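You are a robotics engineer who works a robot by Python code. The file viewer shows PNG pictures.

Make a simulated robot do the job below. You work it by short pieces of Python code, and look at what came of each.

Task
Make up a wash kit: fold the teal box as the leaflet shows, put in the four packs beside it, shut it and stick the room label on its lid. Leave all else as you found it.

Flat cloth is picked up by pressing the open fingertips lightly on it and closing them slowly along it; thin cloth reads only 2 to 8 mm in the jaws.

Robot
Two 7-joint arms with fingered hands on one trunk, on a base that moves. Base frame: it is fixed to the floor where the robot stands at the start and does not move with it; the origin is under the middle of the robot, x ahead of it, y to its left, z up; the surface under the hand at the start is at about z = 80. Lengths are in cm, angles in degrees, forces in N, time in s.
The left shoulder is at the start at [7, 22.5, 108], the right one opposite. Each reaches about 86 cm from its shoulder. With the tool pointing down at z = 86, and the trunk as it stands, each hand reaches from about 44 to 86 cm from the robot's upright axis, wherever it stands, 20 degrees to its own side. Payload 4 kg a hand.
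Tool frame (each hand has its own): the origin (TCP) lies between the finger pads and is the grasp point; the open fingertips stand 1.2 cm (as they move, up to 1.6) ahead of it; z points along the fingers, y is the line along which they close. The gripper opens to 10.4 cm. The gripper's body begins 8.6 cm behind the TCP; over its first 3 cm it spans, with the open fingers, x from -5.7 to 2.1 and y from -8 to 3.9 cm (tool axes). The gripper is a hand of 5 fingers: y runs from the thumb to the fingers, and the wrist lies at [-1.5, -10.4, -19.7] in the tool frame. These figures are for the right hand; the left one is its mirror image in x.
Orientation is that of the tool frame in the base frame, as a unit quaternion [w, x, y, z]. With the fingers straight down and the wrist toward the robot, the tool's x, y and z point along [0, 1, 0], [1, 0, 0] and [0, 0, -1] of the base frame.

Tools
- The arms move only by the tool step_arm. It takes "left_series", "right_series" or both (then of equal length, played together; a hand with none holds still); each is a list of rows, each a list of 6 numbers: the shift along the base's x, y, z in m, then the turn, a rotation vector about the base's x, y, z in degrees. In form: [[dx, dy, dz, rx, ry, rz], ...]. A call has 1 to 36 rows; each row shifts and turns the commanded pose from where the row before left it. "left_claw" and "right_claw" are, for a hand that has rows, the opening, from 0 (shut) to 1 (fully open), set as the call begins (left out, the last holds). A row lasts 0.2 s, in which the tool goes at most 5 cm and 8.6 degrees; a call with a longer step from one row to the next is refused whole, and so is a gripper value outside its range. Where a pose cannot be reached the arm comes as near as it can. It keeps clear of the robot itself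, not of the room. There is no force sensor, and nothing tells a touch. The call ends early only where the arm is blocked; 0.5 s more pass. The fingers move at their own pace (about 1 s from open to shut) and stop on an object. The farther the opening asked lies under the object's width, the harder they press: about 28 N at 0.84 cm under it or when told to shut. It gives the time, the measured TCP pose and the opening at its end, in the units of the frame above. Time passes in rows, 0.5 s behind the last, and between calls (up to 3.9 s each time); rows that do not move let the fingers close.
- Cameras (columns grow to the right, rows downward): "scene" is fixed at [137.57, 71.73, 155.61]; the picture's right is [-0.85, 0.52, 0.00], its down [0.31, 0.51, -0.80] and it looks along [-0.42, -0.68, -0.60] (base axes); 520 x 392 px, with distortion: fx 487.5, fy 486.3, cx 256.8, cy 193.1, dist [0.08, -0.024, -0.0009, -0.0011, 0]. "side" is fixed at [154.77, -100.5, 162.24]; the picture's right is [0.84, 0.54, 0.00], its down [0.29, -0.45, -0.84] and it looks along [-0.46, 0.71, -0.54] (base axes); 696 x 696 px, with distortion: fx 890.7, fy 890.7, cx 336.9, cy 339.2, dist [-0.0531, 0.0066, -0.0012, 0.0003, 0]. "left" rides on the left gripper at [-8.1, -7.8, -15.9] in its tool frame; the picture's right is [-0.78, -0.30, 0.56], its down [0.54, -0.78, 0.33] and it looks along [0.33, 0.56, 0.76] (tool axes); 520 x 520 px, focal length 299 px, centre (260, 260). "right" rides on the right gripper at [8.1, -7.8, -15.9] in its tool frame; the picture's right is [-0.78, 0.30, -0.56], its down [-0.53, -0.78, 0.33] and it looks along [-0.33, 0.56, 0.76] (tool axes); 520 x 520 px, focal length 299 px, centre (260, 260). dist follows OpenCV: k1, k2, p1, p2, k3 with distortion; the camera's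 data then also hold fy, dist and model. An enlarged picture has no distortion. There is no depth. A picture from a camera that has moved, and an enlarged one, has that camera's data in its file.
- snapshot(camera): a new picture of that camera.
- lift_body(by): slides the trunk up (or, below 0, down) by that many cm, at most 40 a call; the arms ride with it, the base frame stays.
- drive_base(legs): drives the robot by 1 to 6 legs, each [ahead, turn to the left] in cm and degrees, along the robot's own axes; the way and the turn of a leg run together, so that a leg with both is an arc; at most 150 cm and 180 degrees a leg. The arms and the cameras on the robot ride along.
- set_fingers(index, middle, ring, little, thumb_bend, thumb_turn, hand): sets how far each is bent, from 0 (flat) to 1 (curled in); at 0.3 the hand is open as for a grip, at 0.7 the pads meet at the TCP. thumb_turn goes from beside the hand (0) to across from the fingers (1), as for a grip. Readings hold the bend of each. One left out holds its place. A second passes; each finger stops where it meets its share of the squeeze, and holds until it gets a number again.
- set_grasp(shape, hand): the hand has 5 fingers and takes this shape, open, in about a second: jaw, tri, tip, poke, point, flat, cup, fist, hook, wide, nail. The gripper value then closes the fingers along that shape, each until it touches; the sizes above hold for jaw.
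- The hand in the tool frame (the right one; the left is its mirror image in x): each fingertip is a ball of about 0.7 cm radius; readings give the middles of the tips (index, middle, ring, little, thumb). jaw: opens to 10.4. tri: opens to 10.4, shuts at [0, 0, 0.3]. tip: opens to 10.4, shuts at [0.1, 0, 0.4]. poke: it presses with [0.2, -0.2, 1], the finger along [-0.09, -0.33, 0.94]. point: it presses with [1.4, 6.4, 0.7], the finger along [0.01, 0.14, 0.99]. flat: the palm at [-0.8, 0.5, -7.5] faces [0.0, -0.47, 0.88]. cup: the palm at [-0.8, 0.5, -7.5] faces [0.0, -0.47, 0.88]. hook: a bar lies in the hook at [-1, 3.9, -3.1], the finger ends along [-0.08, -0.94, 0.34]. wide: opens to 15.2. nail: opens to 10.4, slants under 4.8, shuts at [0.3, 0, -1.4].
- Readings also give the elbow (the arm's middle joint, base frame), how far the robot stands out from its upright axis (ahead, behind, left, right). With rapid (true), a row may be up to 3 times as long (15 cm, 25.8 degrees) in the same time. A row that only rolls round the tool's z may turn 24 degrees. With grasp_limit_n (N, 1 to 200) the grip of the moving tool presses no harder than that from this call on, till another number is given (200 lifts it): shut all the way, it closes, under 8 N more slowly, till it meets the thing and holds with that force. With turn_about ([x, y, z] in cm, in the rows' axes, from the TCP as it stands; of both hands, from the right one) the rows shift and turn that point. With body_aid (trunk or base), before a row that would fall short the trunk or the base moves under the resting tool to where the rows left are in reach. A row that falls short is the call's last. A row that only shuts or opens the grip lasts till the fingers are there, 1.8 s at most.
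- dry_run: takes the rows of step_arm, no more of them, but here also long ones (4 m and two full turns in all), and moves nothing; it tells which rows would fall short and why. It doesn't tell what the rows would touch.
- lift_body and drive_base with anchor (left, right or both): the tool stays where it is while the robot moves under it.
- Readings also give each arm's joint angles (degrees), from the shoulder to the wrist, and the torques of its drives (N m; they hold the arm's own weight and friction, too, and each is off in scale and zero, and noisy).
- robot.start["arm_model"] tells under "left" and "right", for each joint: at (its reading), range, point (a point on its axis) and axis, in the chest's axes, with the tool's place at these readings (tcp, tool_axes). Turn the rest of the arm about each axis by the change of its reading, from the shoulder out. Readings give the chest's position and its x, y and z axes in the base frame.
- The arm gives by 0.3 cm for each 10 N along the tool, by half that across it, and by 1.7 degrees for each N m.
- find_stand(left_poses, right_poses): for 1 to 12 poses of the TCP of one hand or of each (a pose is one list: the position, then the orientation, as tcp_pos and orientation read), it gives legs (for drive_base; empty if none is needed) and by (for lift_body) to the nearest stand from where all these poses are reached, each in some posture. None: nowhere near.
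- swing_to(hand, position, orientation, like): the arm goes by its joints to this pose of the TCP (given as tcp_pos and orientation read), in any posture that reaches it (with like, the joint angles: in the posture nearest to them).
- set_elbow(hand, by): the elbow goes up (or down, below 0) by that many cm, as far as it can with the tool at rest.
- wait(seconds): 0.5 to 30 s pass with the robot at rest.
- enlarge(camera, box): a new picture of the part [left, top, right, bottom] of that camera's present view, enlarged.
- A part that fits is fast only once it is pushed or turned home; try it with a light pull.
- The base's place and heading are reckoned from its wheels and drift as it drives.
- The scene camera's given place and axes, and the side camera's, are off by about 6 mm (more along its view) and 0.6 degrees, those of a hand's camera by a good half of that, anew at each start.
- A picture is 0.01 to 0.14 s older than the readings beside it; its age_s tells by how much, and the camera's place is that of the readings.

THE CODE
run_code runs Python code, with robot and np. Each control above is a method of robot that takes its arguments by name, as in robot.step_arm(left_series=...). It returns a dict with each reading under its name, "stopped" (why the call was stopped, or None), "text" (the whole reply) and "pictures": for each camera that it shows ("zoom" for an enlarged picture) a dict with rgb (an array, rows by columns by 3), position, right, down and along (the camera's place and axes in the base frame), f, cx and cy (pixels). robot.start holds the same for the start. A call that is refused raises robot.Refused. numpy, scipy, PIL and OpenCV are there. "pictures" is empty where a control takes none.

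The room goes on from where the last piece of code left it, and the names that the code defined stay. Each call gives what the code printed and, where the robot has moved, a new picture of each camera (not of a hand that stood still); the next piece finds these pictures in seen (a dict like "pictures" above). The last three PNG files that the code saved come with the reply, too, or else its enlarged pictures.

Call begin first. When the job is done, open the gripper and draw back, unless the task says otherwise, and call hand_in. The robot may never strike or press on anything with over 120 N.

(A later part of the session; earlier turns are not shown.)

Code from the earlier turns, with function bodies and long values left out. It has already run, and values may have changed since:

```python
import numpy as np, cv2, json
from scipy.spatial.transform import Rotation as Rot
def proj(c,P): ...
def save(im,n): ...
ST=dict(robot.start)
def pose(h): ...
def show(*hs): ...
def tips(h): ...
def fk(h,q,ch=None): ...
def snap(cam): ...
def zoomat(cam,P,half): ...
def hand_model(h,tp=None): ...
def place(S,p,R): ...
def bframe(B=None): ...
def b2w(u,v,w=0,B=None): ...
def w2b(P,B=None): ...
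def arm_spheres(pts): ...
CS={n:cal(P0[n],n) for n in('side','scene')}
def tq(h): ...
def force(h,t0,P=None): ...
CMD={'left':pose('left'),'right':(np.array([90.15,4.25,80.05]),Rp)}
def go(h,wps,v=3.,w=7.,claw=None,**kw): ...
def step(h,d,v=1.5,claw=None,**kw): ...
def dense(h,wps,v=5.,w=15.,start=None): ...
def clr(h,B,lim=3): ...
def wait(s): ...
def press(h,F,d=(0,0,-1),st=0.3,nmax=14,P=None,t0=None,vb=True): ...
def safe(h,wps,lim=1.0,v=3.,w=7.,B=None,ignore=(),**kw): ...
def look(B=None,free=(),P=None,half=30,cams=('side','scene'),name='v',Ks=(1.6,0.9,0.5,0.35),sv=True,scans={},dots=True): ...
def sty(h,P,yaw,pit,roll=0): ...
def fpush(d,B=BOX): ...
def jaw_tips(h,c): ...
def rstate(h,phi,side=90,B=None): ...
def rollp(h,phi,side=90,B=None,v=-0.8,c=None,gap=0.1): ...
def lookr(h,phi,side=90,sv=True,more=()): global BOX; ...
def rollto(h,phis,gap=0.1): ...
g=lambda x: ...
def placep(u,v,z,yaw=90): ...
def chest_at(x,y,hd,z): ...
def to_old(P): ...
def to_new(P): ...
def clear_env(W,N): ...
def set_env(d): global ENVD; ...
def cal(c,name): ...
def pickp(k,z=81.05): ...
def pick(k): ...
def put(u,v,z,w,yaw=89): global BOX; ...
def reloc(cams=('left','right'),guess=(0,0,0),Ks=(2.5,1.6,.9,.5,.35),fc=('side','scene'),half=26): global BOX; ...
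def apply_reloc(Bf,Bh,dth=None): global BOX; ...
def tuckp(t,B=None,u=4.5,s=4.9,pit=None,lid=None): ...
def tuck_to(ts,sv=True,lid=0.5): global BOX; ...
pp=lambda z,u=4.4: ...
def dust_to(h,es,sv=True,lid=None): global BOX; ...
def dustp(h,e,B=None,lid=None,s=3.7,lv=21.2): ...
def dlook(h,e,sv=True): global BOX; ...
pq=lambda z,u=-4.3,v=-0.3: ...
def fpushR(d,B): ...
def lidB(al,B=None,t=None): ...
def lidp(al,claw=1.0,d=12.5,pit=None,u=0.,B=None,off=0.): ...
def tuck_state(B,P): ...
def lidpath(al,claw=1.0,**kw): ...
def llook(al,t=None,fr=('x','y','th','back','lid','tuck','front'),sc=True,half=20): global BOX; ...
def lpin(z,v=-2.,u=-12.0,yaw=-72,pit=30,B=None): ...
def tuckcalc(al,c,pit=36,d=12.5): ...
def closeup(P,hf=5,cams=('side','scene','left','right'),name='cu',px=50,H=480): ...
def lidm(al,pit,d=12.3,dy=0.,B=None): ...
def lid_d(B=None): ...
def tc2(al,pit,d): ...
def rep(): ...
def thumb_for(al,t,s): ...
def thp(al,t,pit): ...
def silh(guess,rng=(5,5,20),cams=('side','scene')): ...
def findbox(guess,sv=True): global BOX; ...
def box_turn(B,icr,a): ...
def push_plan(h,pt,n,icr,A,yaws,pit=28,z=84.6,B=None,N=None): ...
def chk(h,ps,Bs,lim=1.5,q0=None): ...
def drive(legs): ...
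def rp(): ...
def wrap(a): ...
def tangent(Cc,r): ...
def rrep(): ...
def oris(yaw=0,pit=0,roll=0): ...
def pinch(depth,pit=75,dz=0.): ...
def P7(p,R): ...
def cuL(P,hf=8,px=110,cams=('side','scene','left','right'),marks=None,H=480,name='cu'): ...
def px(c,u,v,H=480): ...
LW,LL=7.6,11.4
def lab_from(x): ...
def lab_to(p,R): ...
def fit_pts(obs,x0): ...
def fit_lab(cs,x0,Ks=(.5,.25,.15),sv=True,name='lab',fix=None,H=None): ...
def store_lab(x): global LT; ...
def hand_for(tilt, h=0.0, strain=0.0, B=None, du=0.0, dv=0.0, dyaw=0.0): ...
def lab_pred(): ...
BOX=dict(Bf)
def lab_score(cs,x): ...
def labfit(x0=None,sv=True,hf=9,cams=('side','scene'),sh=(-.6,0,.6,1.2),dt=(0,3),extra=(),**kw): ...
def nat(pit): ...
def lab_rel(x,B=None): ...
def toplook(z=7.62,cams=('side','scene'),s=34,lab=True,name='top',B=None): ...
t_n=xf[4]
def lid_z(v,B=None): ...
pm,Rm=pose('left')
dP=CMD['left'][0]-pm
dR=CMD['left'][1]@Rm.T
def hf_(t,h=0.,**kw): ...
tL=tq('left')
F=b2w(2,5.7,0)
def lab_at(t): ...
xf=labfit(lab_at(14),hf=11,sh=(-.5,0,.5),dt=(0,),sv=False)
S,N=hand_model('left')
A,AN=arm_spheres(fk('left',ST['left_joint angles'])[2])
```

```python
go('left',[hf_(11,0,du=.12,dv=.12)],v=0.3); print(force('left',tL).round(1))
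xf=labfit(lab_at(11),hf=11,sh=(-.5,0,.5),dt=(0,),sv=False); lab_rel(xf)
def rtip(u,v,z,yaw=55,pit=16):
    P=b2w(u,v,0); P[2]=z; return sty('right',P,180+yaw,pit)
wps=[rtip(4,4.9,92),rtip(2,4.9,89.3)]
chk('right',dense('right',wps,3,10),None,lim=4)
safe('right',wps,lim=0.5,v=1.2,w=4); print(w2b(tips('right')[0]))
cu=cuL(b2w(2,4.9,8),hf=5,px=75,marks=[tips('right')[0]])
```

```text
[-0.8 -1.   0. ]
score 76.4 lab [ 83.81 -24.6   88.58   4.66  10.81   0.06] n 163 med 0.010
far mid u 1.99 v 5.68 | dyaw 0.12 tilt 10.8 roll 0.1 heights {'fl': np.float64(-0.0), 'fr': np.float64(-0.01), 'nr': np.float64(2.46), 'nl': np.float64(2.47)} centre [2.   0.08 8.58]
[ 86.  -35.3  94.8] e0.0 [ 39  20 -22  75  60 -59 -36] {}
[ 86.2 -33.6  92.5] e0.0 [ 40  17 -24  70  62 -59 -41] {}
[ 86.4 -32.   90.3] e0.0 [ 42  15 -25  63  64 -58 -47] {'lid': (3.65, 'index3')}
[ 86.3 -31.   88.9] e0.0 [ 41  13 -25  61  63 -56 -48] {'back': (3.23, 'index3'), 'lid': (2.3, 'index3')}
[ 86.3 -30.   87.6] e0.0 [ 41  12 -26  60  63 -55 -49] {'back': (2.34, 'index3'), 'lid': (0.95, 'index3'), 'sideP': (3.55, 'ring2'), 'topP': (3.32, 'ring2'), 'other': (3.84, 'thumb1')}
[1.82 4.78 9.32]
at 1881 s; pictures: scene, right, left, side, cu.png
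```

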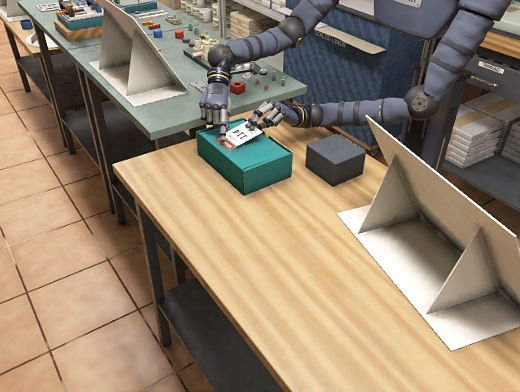

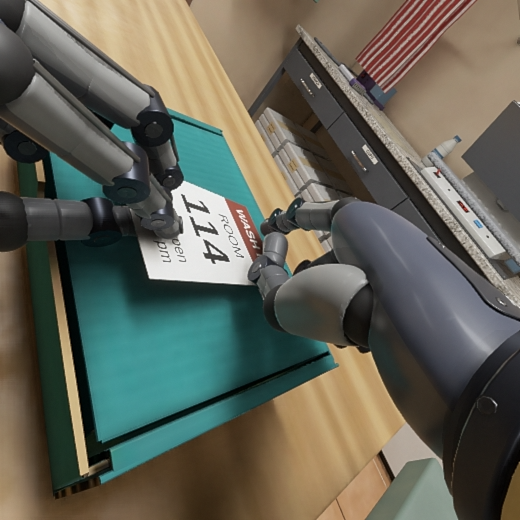

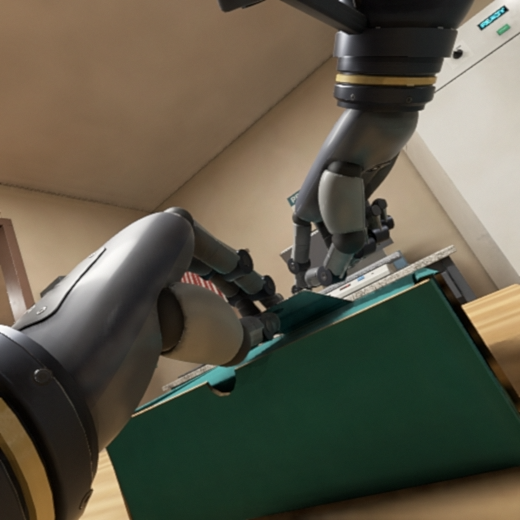

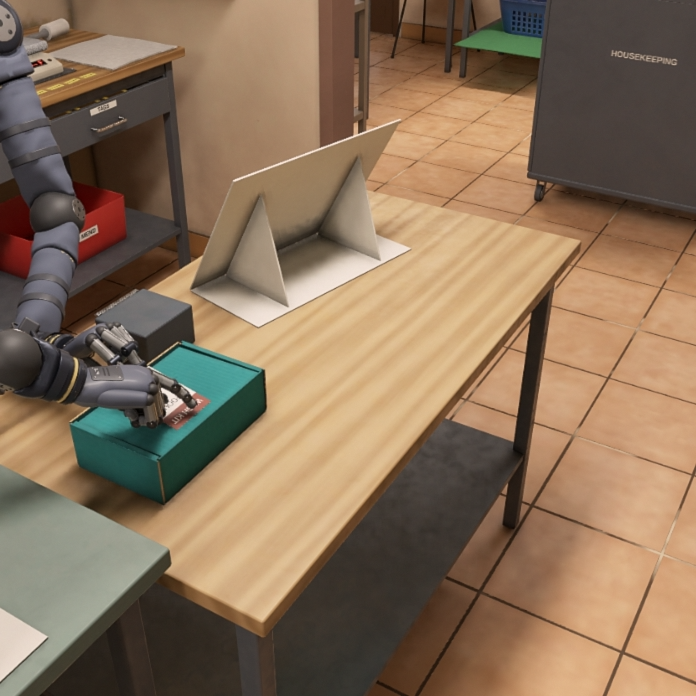

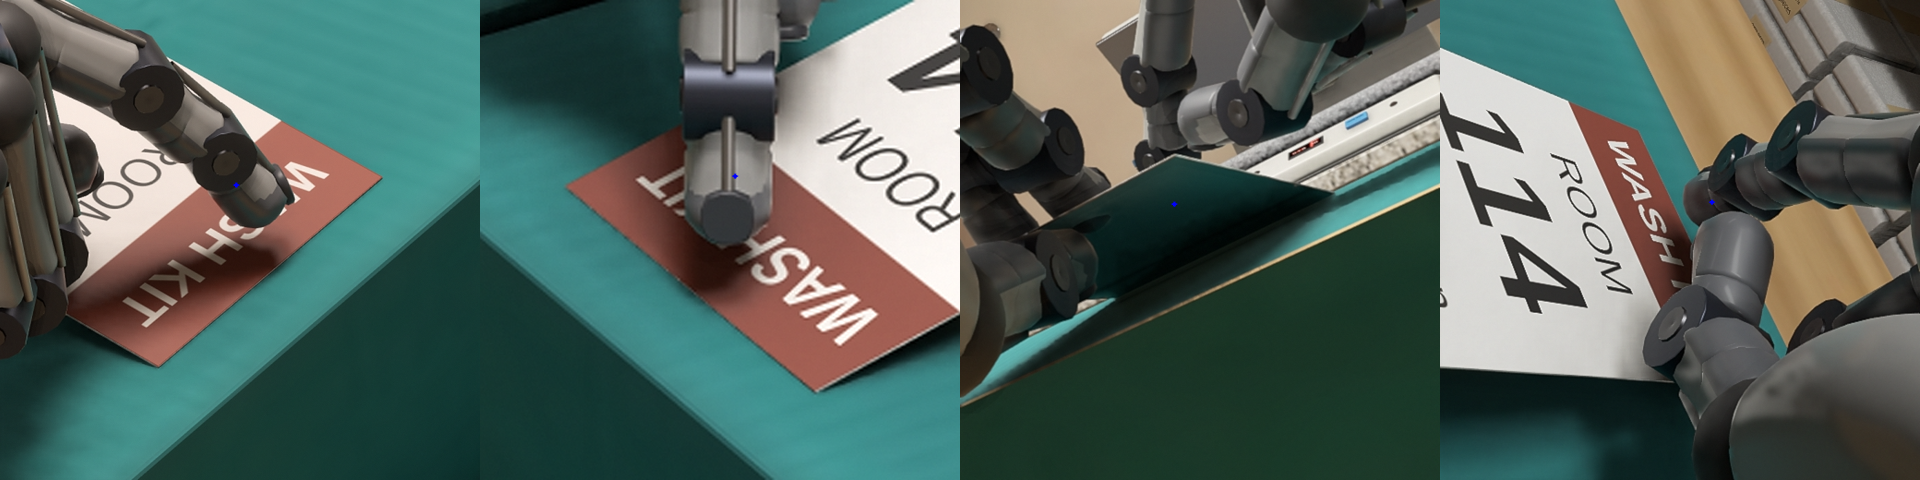

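```python
M=bframe(BOX)[1]
step('right',-M[:,1]*0.5+M[:,0]*0.2+[0,0,-0.4],v=0.4)
tR=press('right',2.5,st=0.2,nmax=6)
cu=cuL(b2w(2,3.5,8),hf=6,px=85)
```

```text
0 tip [ 88.13 -24.22  88.43] F [0.6 0.3 0.7]
1 tip [ 88.06 -24.22  88.58] F [1.2 0.9 0.9]
2 tip [ 88.1  -24.19  88.41] F [1.2 0.5 2.6]
at 1885 s; pictures: scene, right, side, cu.png
```

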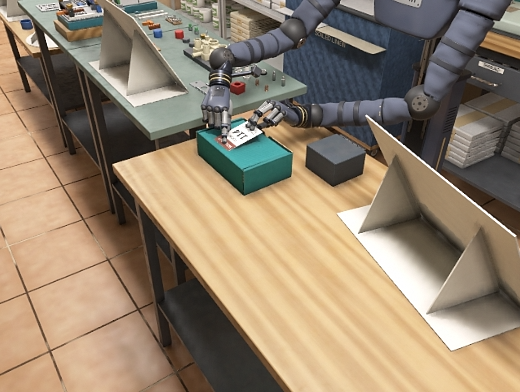

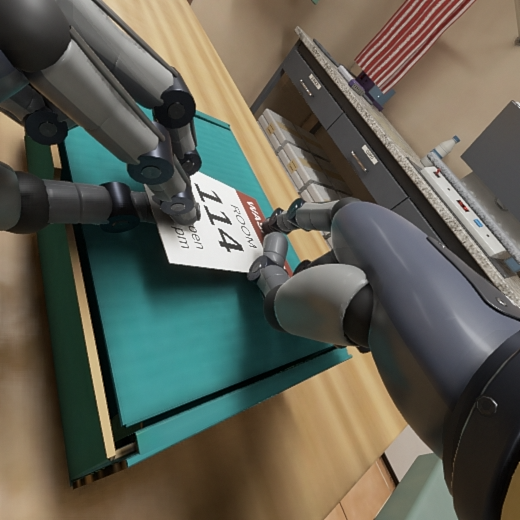

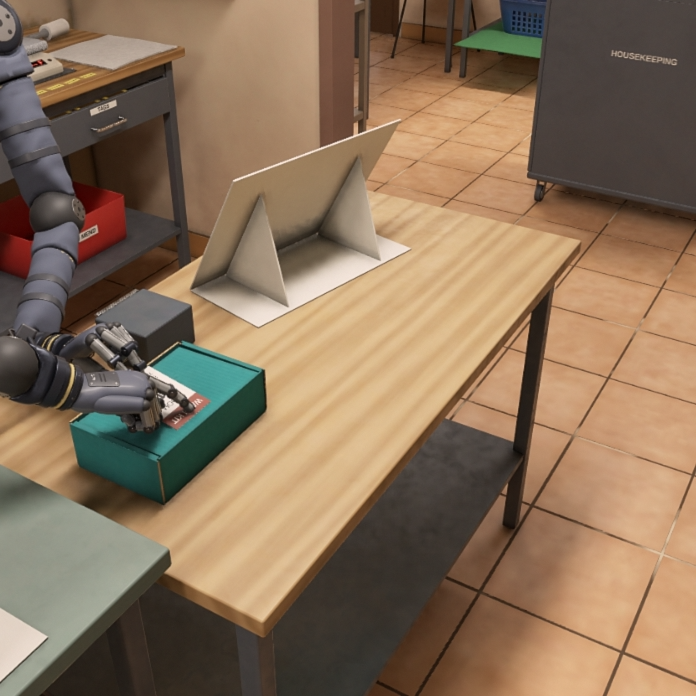

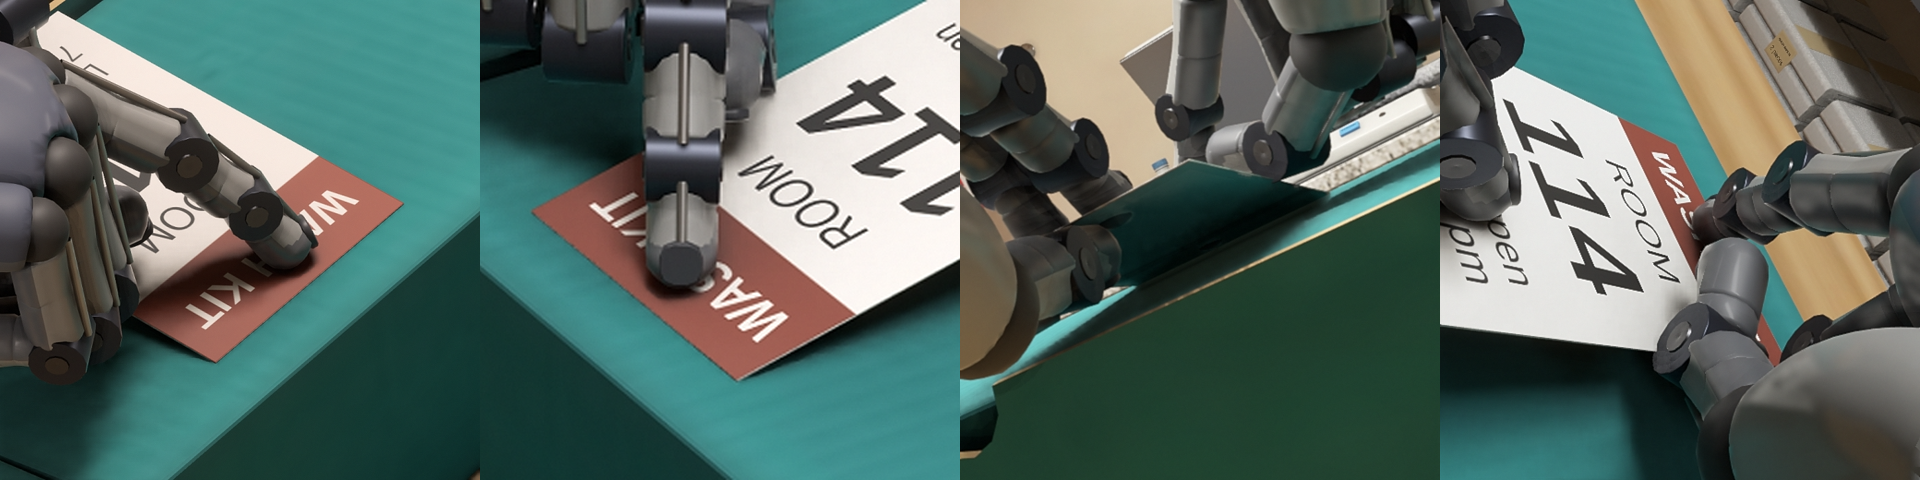

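```python
step('right',[0,0,-0.15],v=0.2); print(force('right',tR).round(1))
tL=tq('left'); step('left',[0,0,0.15],v=0.1,claw=0.1); wait(0.7); print(ST['left_fingertips'],force('left',tL).round(1),force('right',tR).round(1))
xf=labfit(lab_at(8.5),hf=11,sh=(-.3,0,.3),dt=(0,2),sv=False); lab_rel(xf)
cu=cuL(b2w(2,-3.5,8),hf=7,px=100)
```

```text
[0.9 0.2 4. ]
[[-0.88, 1.15, 0.44], [0.76, 1.23, 0.32], [2.54, -0.67, -5.61], [3.68, -0.88, -6.07], [-0.03, -1.43, 0.25]] [ 1.5 -0.4  3.2] [2.7 2.3 3.3]
score 64.8 lab [ 83.69 -24.58  88.37   4.57   8.71  -0.02] n 130 med 0.005
far mid u 1.97 v 5.60 | dyaw 0.03 tilt 8.7 roll -0.0 heights {'fl': np.float64(-0.01), 'fr': np.float64(-0.01), 'nr': np.float64(2.05), 'nl': np.float64(2.05)} centre [ 1.97 -0.03  8.37]
at 1888 s; pictures: scene, right, left, side, cu.png
```

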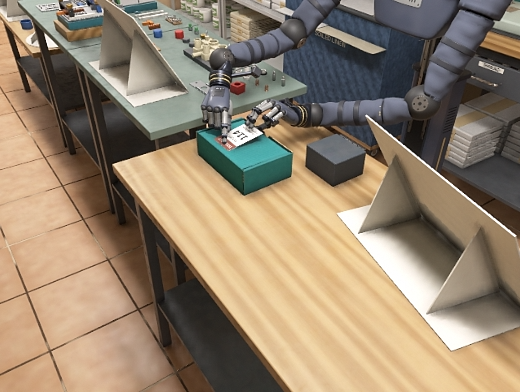

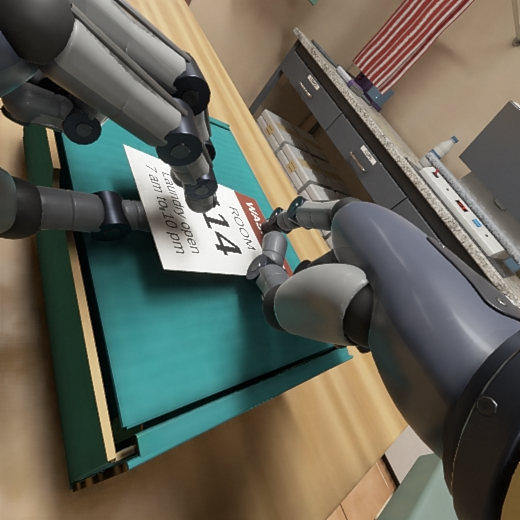

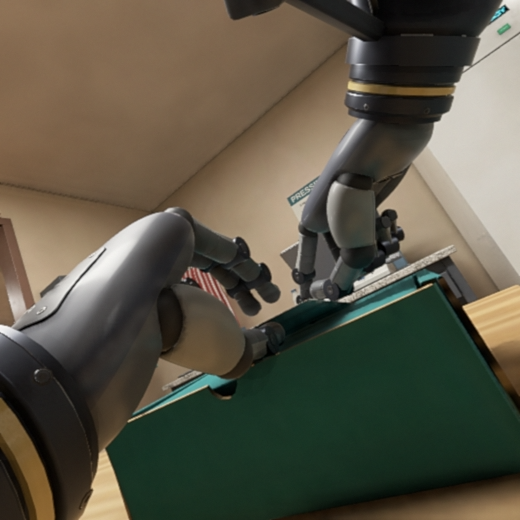

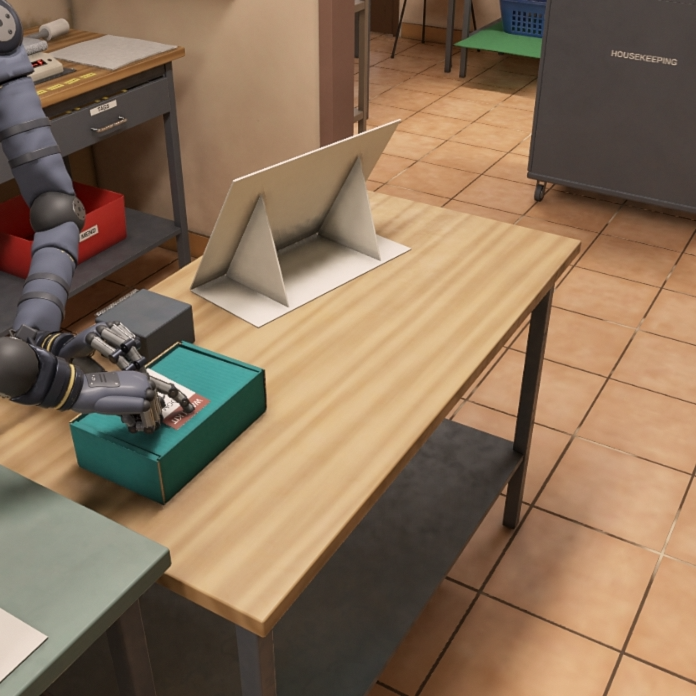

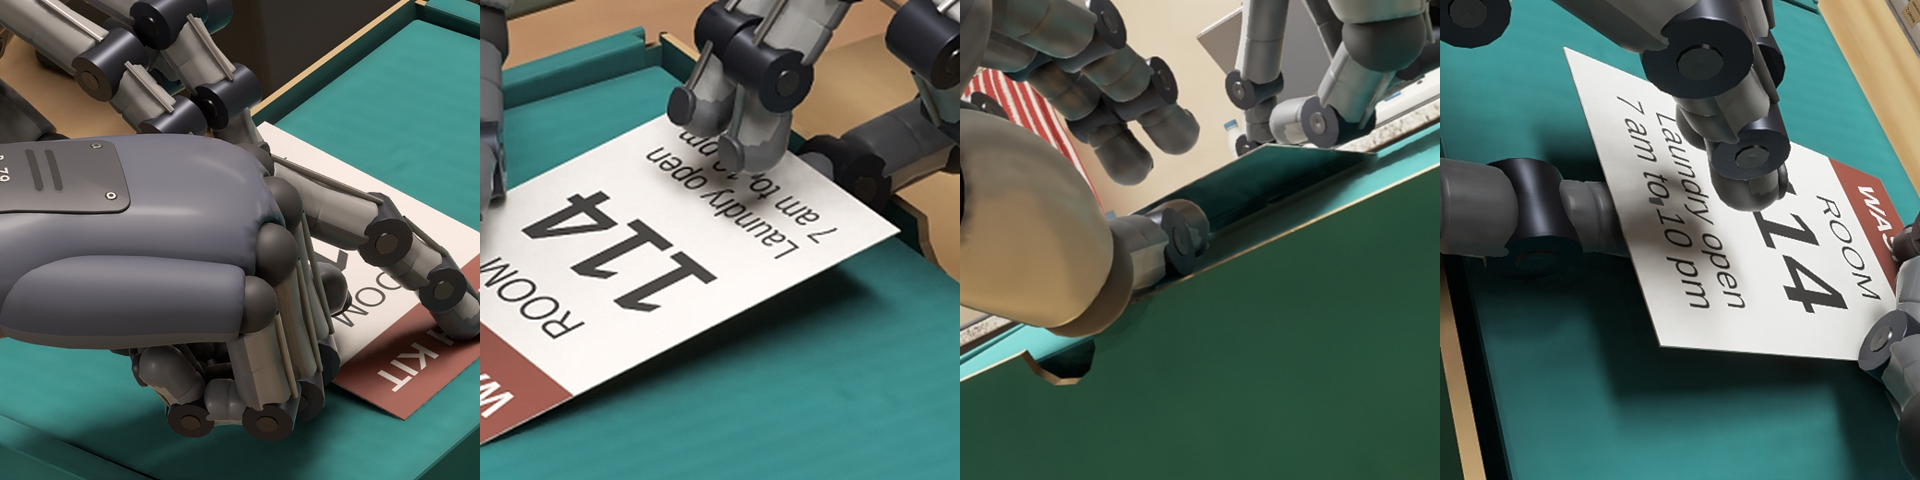

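```python
M=bframe(BOX)[1]
step('left',[0,0,0.45],v=0.2); print(force('left',tL).round(1))
step('left',-M[:,1]*0.7+[0,0,0.1],v=0.15); print(force('left',tL).round(1),force('right',tR).round(1))
xf=labfit(lab_at(9),hf=11,sh=(-.3,0,.3),dt=(-2,0,2),sv=False); lab_rel(xf)
cu=cuL(b2w(2,-3.5,8),hf=7,px=100)
```

```text
[-1.1 -0.3 -0. ]
[ 0.7 -0.3  0.1] [1.5 1.  4.9]
score 65.5 lab [ 83.72 -24.57  88.59   4.48  10.9   -0.04] n 134 med 0.006
far mid u 1.97 v 5.59 | dyaw -0.07 tilt 10.9 roll -0.0 heights {'fl': np.float64(-0.01), 'fr': np.float64(-0.01), 'nr': np.float64(2.49), 'nl': np.float64(2.48)} centre [ 1.96 -0.01  8.59]
at 1890 s; pictures: scene, left, side, cu.png
```

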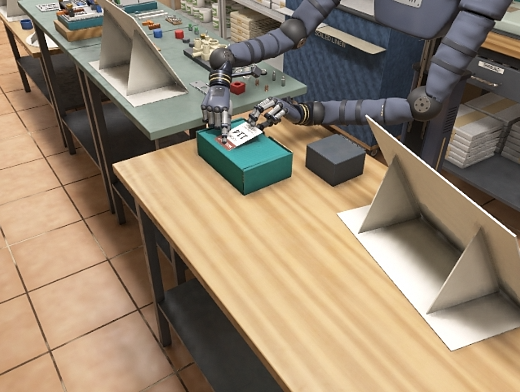

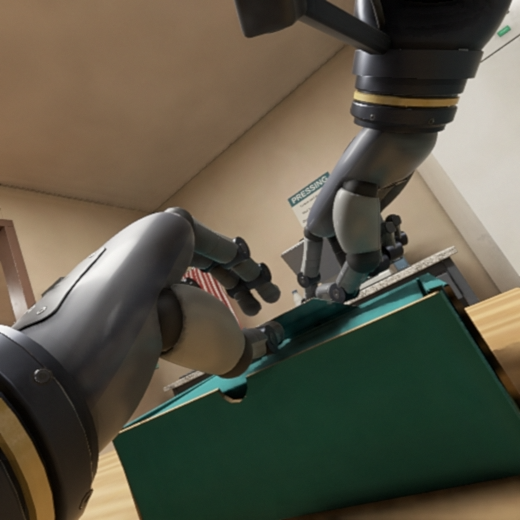

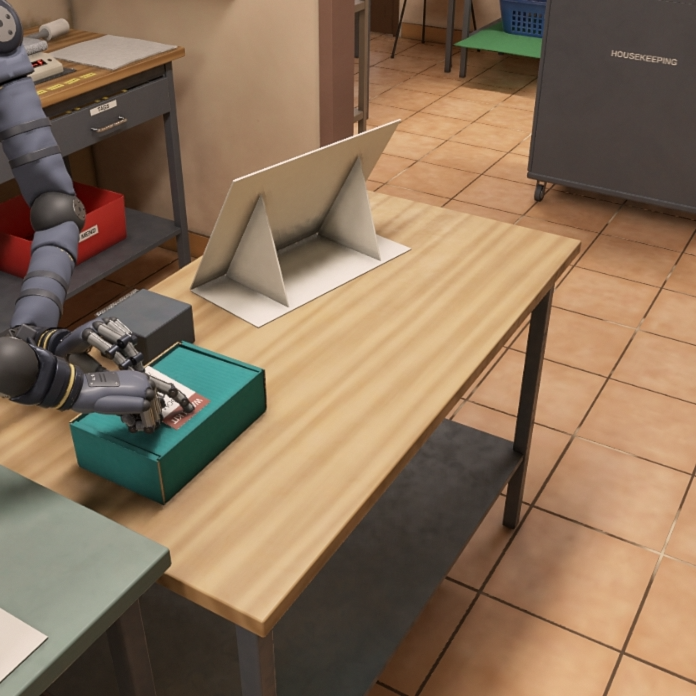

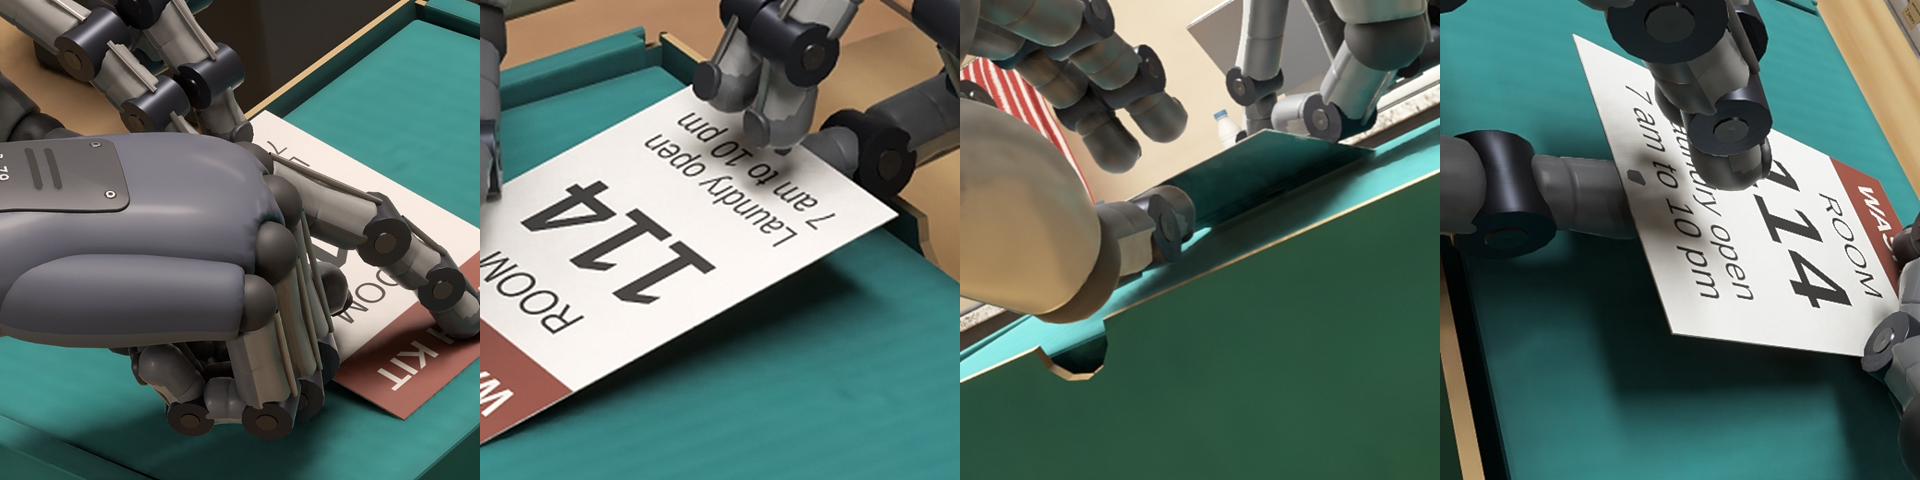

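```python
step('left',-M[:,1]*1.2,v=0.1); step('left',-M[:,1]*1.5+[0,0,0.3],v=0.3); wait(0.7); print(force('left',tL).round(1),force('right',tR).round(1))
xf=labfit(lab_at(-1.7),hf=11,sh=(-.3,0,.3),dt=(0,),sv=False); lab_rel(xf)
cu=cuL(b2w(2,-2,7.5),hf=8,px=120)
```

```text
[1.  0.1 1.1] [0.3 0.  3. ]
score 65.7 lab [ 83.53 -24.65  87.35   4.18  -1.49   0.06] n 140 med 0.010
far mid u 2.06 v 5.50 | dyaw -0.36 tilt -1.5 roll 0.1 heights {'fl': np.float64(-0.01), 'fr': np.float64(-0.02), 'nr': np.float64(0.03), 'nl': np.float64(0.03)} centre [ 2.03 -0.2   7.35]
at 1895 s; pictures: scene, left, side, cu.png
```

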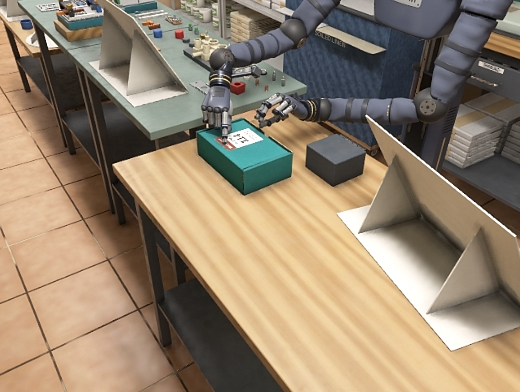

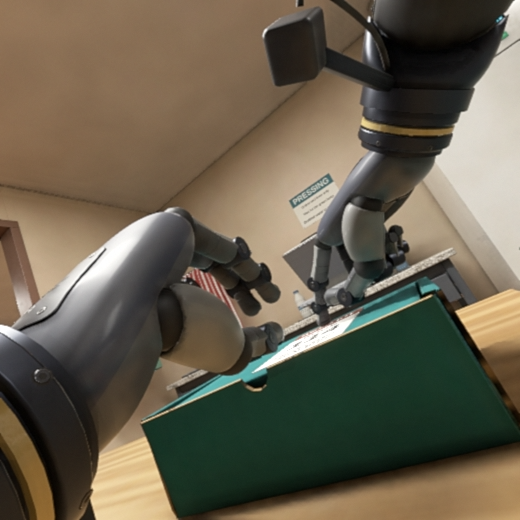

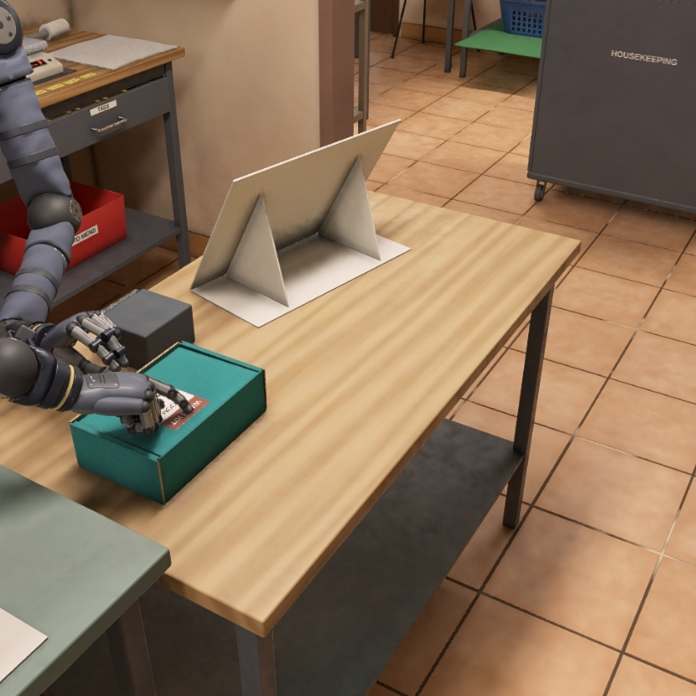

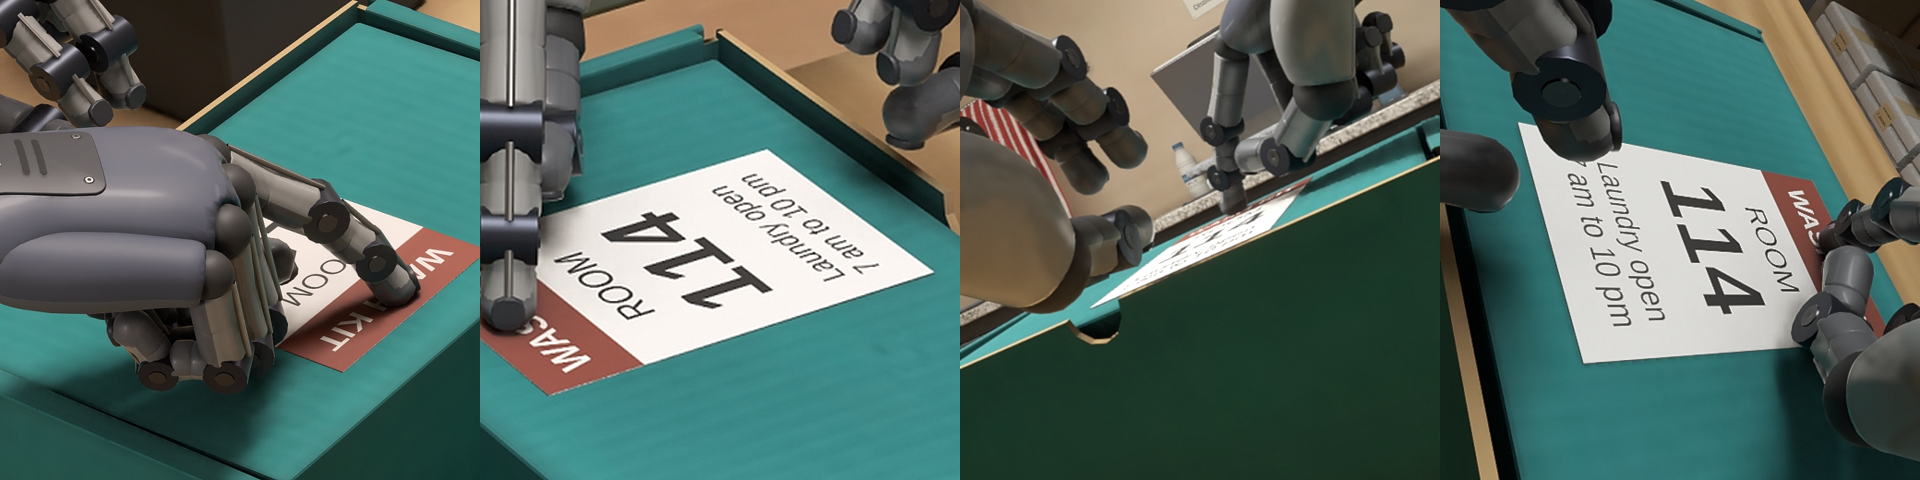

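```python
press('right',10,st=0.25,nmax=8,t0=tR); wait(1.5)
safe('left',[(CMD['left'][0]-M[:,1]*1.5+[0,0,4],None),(CMD['left'][0]+np.array([-12,4,14.]),oris(0,55))],lim=0.3,v=2,w=4); show('left')
def pressat(u,v,F=10,yaw=40,hold_=1.0):
    z0=lid_z(v)+0.75
    go('right',[(CMD['right'][0]+[0,0,2.6],None),rtip(u,v-0.35,z0+1.3,yaw=yaw),rtip(u,v-0.35,z0+0.45,yaw=yaw)],v=1.2,w=5)
    t0=press('right',F,st=0.3,nmax=9,vb=False); wait(hold_); print((u,v),w2b(tips('right')[0]).round(1),force('right',t0).round(1))
pressat(2,0,12,hold_=2)
xf=labfit(lab_at(-1.7),hf=11,sh=(-.3,0,.3),dt=(0,)); lab_rel(xf)
```

```text
0 tip [ 87.89 -24.47  88.31] F [-1.  -1.2  5.2]
1 tip [ 87.95 -24.19  88.16] F [-1.8 -2.   6.8]
2 tip [ 88.08 -24.24  88.19] F [-1.9 -1.9  7.8]
3 tip [ 88.   -24.42  88.25] F [-1.8 -2.   9.5]
4 tip [ 88.   -24.11  88.08] F [-2.6 -3.  11.3]
left [ 63.71 -21.47 104.8 ] z [ 0.82  0.01 -0.57] y [0.57 0.   0.82] w 0.94 J [5.6, 13.1, -58.6, 127.4, -65.8, -66.2, 59.7] el [29.11, 5.02, 94.24]
(2, 0) [ 2.  -0.5  8. ] [-3.1 -2.9 15.1]
score 70.7 lab [ 83.54 -24.65  87.34   4.24  -1.67  -0.01] n 156 med 0.010
far mid u 2.06 v 5.51 | dyaw -0.30 tilt -1.7 roll -0.0 heights {'fl': np.float64(-0.01), 'fr': np.float64(-0.01), 'nr': np.float64(-0.0), 'nl': np.float64(-0.0)} centre [ 2.03 -0.19  7.34]
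at 1912 s; pictures: scene, right, left, side, lab.png
```

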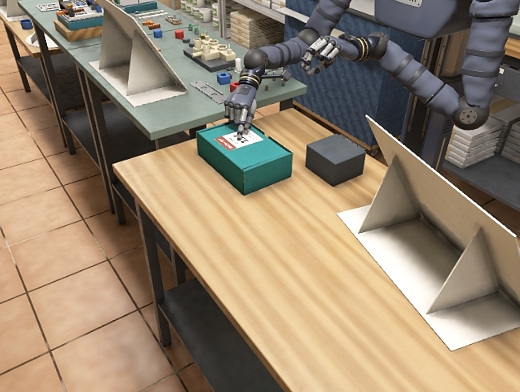

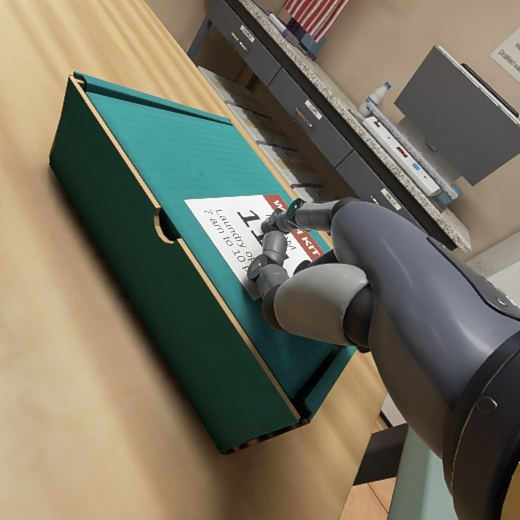

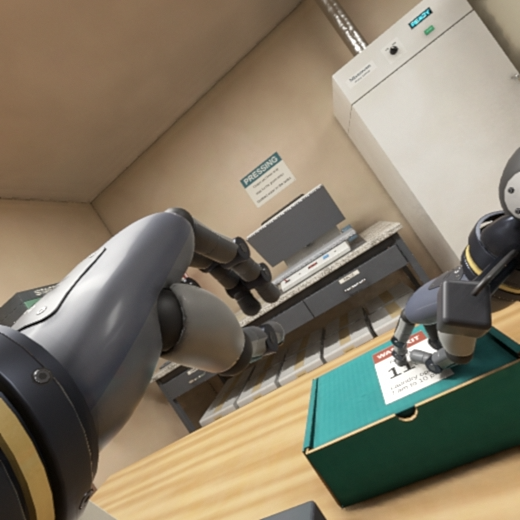

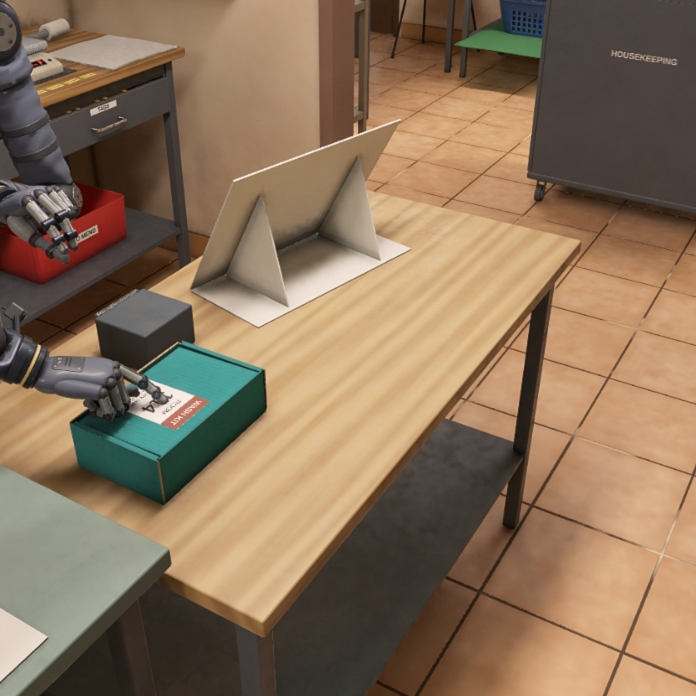

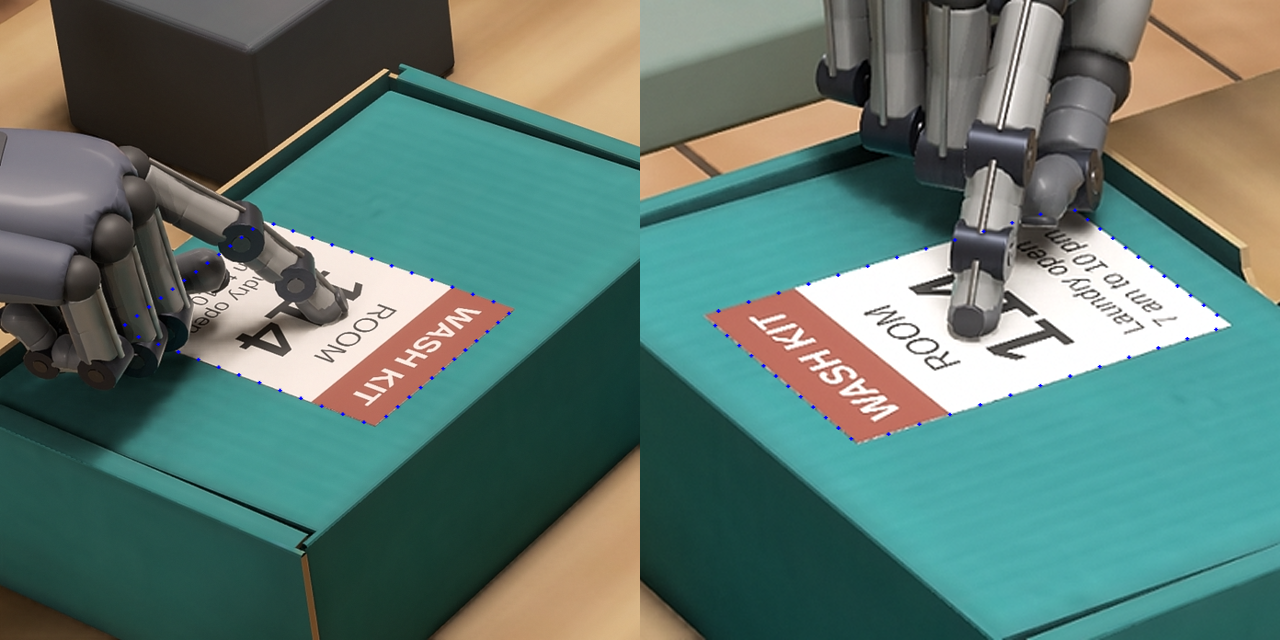

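```python
def pressat(u,v,F=10,yaw=35,hold_=1.0,pit=7):
    z0=lid_z(v)+0.75; a=CMD['right'][0].copy(); up=max(0,z0+1.6-tips('right')[0][2])+1.2
    go('right',[(a+[0,0,up],None),rtip(u,v-0.35,z0+1.4,yaw=yaw,pit=pit),rtip(u,v-0.35,z0+0.4,yaw=yaw,pit=pit)],v=1.2,w=5)
    t0=press('right',F,st=0.35,nmax=7,vb=False); wait(hold_); print((u,v),w2b(tips('right')[0]).round(1),force('right',t0).round(1))
for u,v in ((-0.5,4.2),(4.5,4.2),(4.5,1.4),(-0.5,1.4),(-0.5,-1.4),(4.5,-1.4),(4.5,-4.3),(2,-4.3),(-0.5,-4.3)): pressat(u,v,9)
step('right',[0,0,5],v=1.2); show('right')
xf=labfit(lab_at(-1.7),hf=14,sh=(-.3,0,.3),dt=(0,)); lab_rel(xf)
```

```text
(-0.5, 4.2) [-0.7  3.7  8.2] [-2.2 -1.8 12. ]
(4.5, 4.2) [4.3 3.7 8.1] [-2.2 -2.3 11.9]
(4.5, 1.4) [4.5 1.  8. ] [-3.4 -3.8 14.1]
(-0.5, 1.4) [-0.6  1.1  8.1] [-2.  -1.1 11.9]
(-0.5, -1.4) [-0.6 -1.8  8. ] [-1.1 -1.1  8.9]
(4.5, -1.4) [ 4.3 -1.7  8. ] [-1.  -1.8 11.1]
(4.5, -4.3) [ 4.2 -4.5  7.9] [-3.2 -3.4 13.4]
(2, -4.3) [ 1.7 -4.8  7.7] [-2.  -1.7 12.9]
(-0.5, -4.3) [-0.6 -4.7  8. ] [-2.5 -2.4 13. ]
right [ 74.27 -27.07  90.65] z [ 0.11  0.07 -0.99] y [0.81 0.57 0.13] w 9.61 J [27.5, 18.3, -36.4, 101.2, 26.5, -67.6, 7.5] el [42.18, -54.99, 99.18]
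score 80.0 lab [ 83.58 -24.63  87.34   4.26  -1.66   0.03] n 192 med 0.005
far mid u 2.04 v 5.55 | dyaw -0.28 tilt -1.7 roll 0.0 heights {'fl': np.float64(-0.01), 'fr': np.float64(-0.01), 'nr': np.float64(0.0), 'nl': np.float64(0.01)} centre [ 2.01 -0.15  7.34]
at 1972 s; pictures: scene, right, side, lab.png
```

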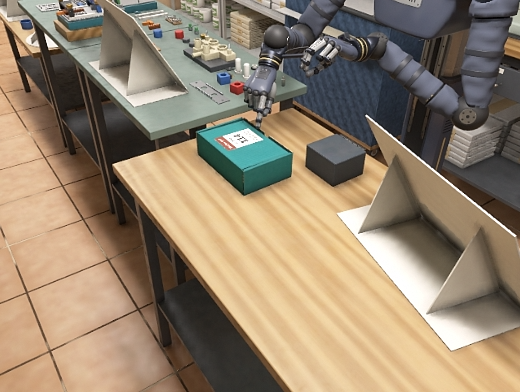

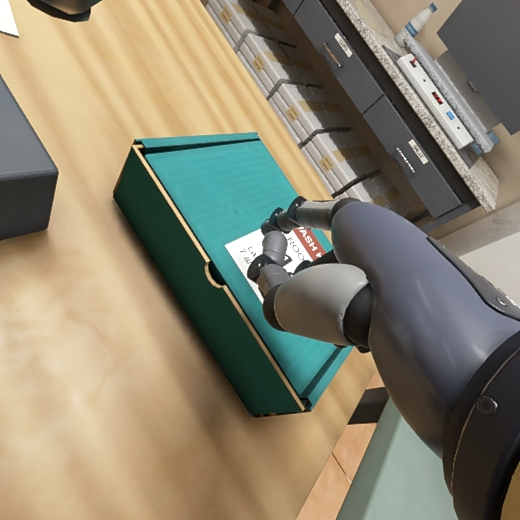

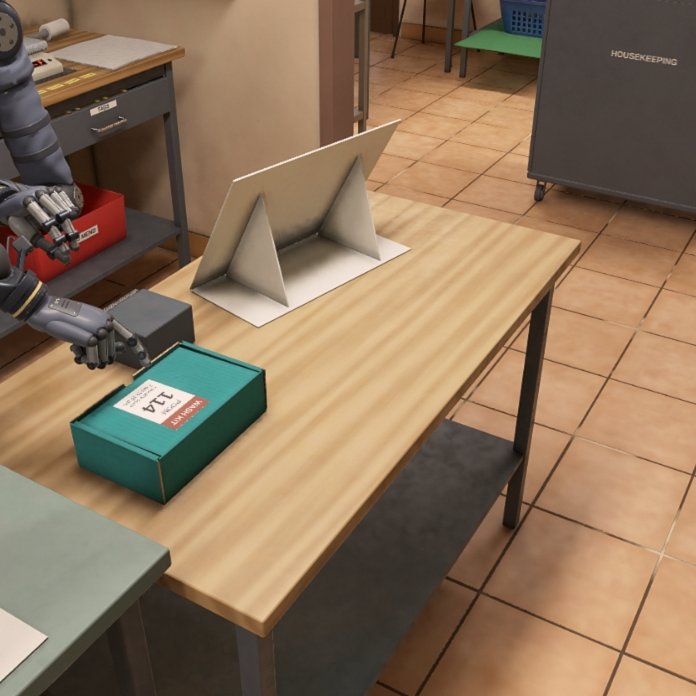

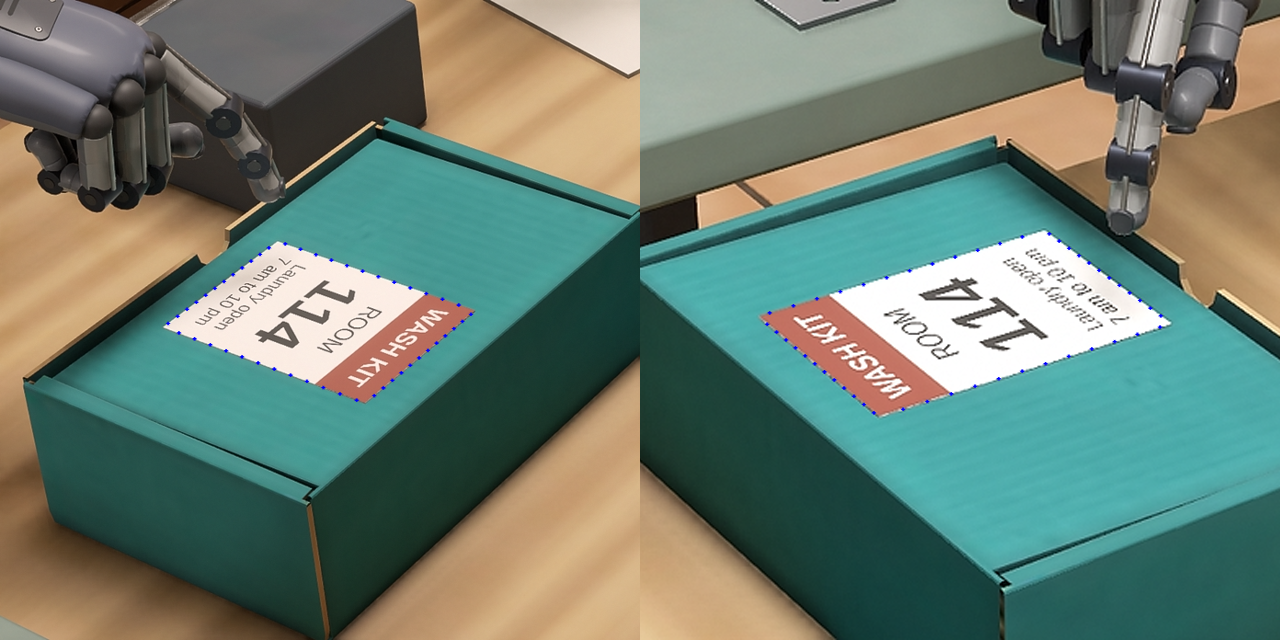

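```python
x_before=xf.copy(); B0=look(BOX,['x','y','th'],P=b2w(0,0,4),half=20,Ks=(.35,.25),sv=False)
pressat(2,3.8,4,yaw=25,hold_=0.5); t0=tq('right')
step('right',-M[:,1]*7.5+[0,0,-0.2],v=0.6); print(force('right',t0).round(1),w2b(tips('right')[0]))
step('right',[0,0,6],v=1.0)
B1=look(BOX,['x','y','th'],P=b2w(0,0,4),half=20,Ks=(1.2,.6,.35,.25),sv=False)
xf=labfit(x_before,hf=14,sh=(-.6,0,.3),dt=(0,)); lab_rel(x_before,B0); lab_rel(xf,B1)
```

```text
fit {'x': 83.62, 'y': -22.59, 'th': 364.53} n {} med 0.049
(2, 3.8) [1.9 3.3 8.1] [-1.  -0.7  6.5]
[4.1 1.4 0.7] [ 1.89 -4.04  8.01]
fit {'x': 83.61, 'y': -22.59, 'th': 364.5} n {} med 0.045
score 80.0 lab [ 83.56 -24.63  87.34   4.28  -1.66   0.09] n 192 med 0.005
far mid u 2.06 v 5.50 | dyaw -0.27 tilt -1.7 roll 0.0 heights {'fl': np.float64(-0.0), 'fr': np.float64(-0.01), 'nr': np.float64(0.0), 'nl': np.float64(0.01)} centre [ 2.03 -0.19  7.34]
far mid u 2.05 v 5.49 | dyaw -0.22 tilt -1.7 roll 0.1 heights {'fl': np.float64(0.0), 'fr': np.float64(-0.01), 'nr': np.float64(0.0), 'nl': np.float64(0.01)} centre [ 2.03 -0.21  7.34]
at 1982 s; pictures: scene, right, side, lab.png
```

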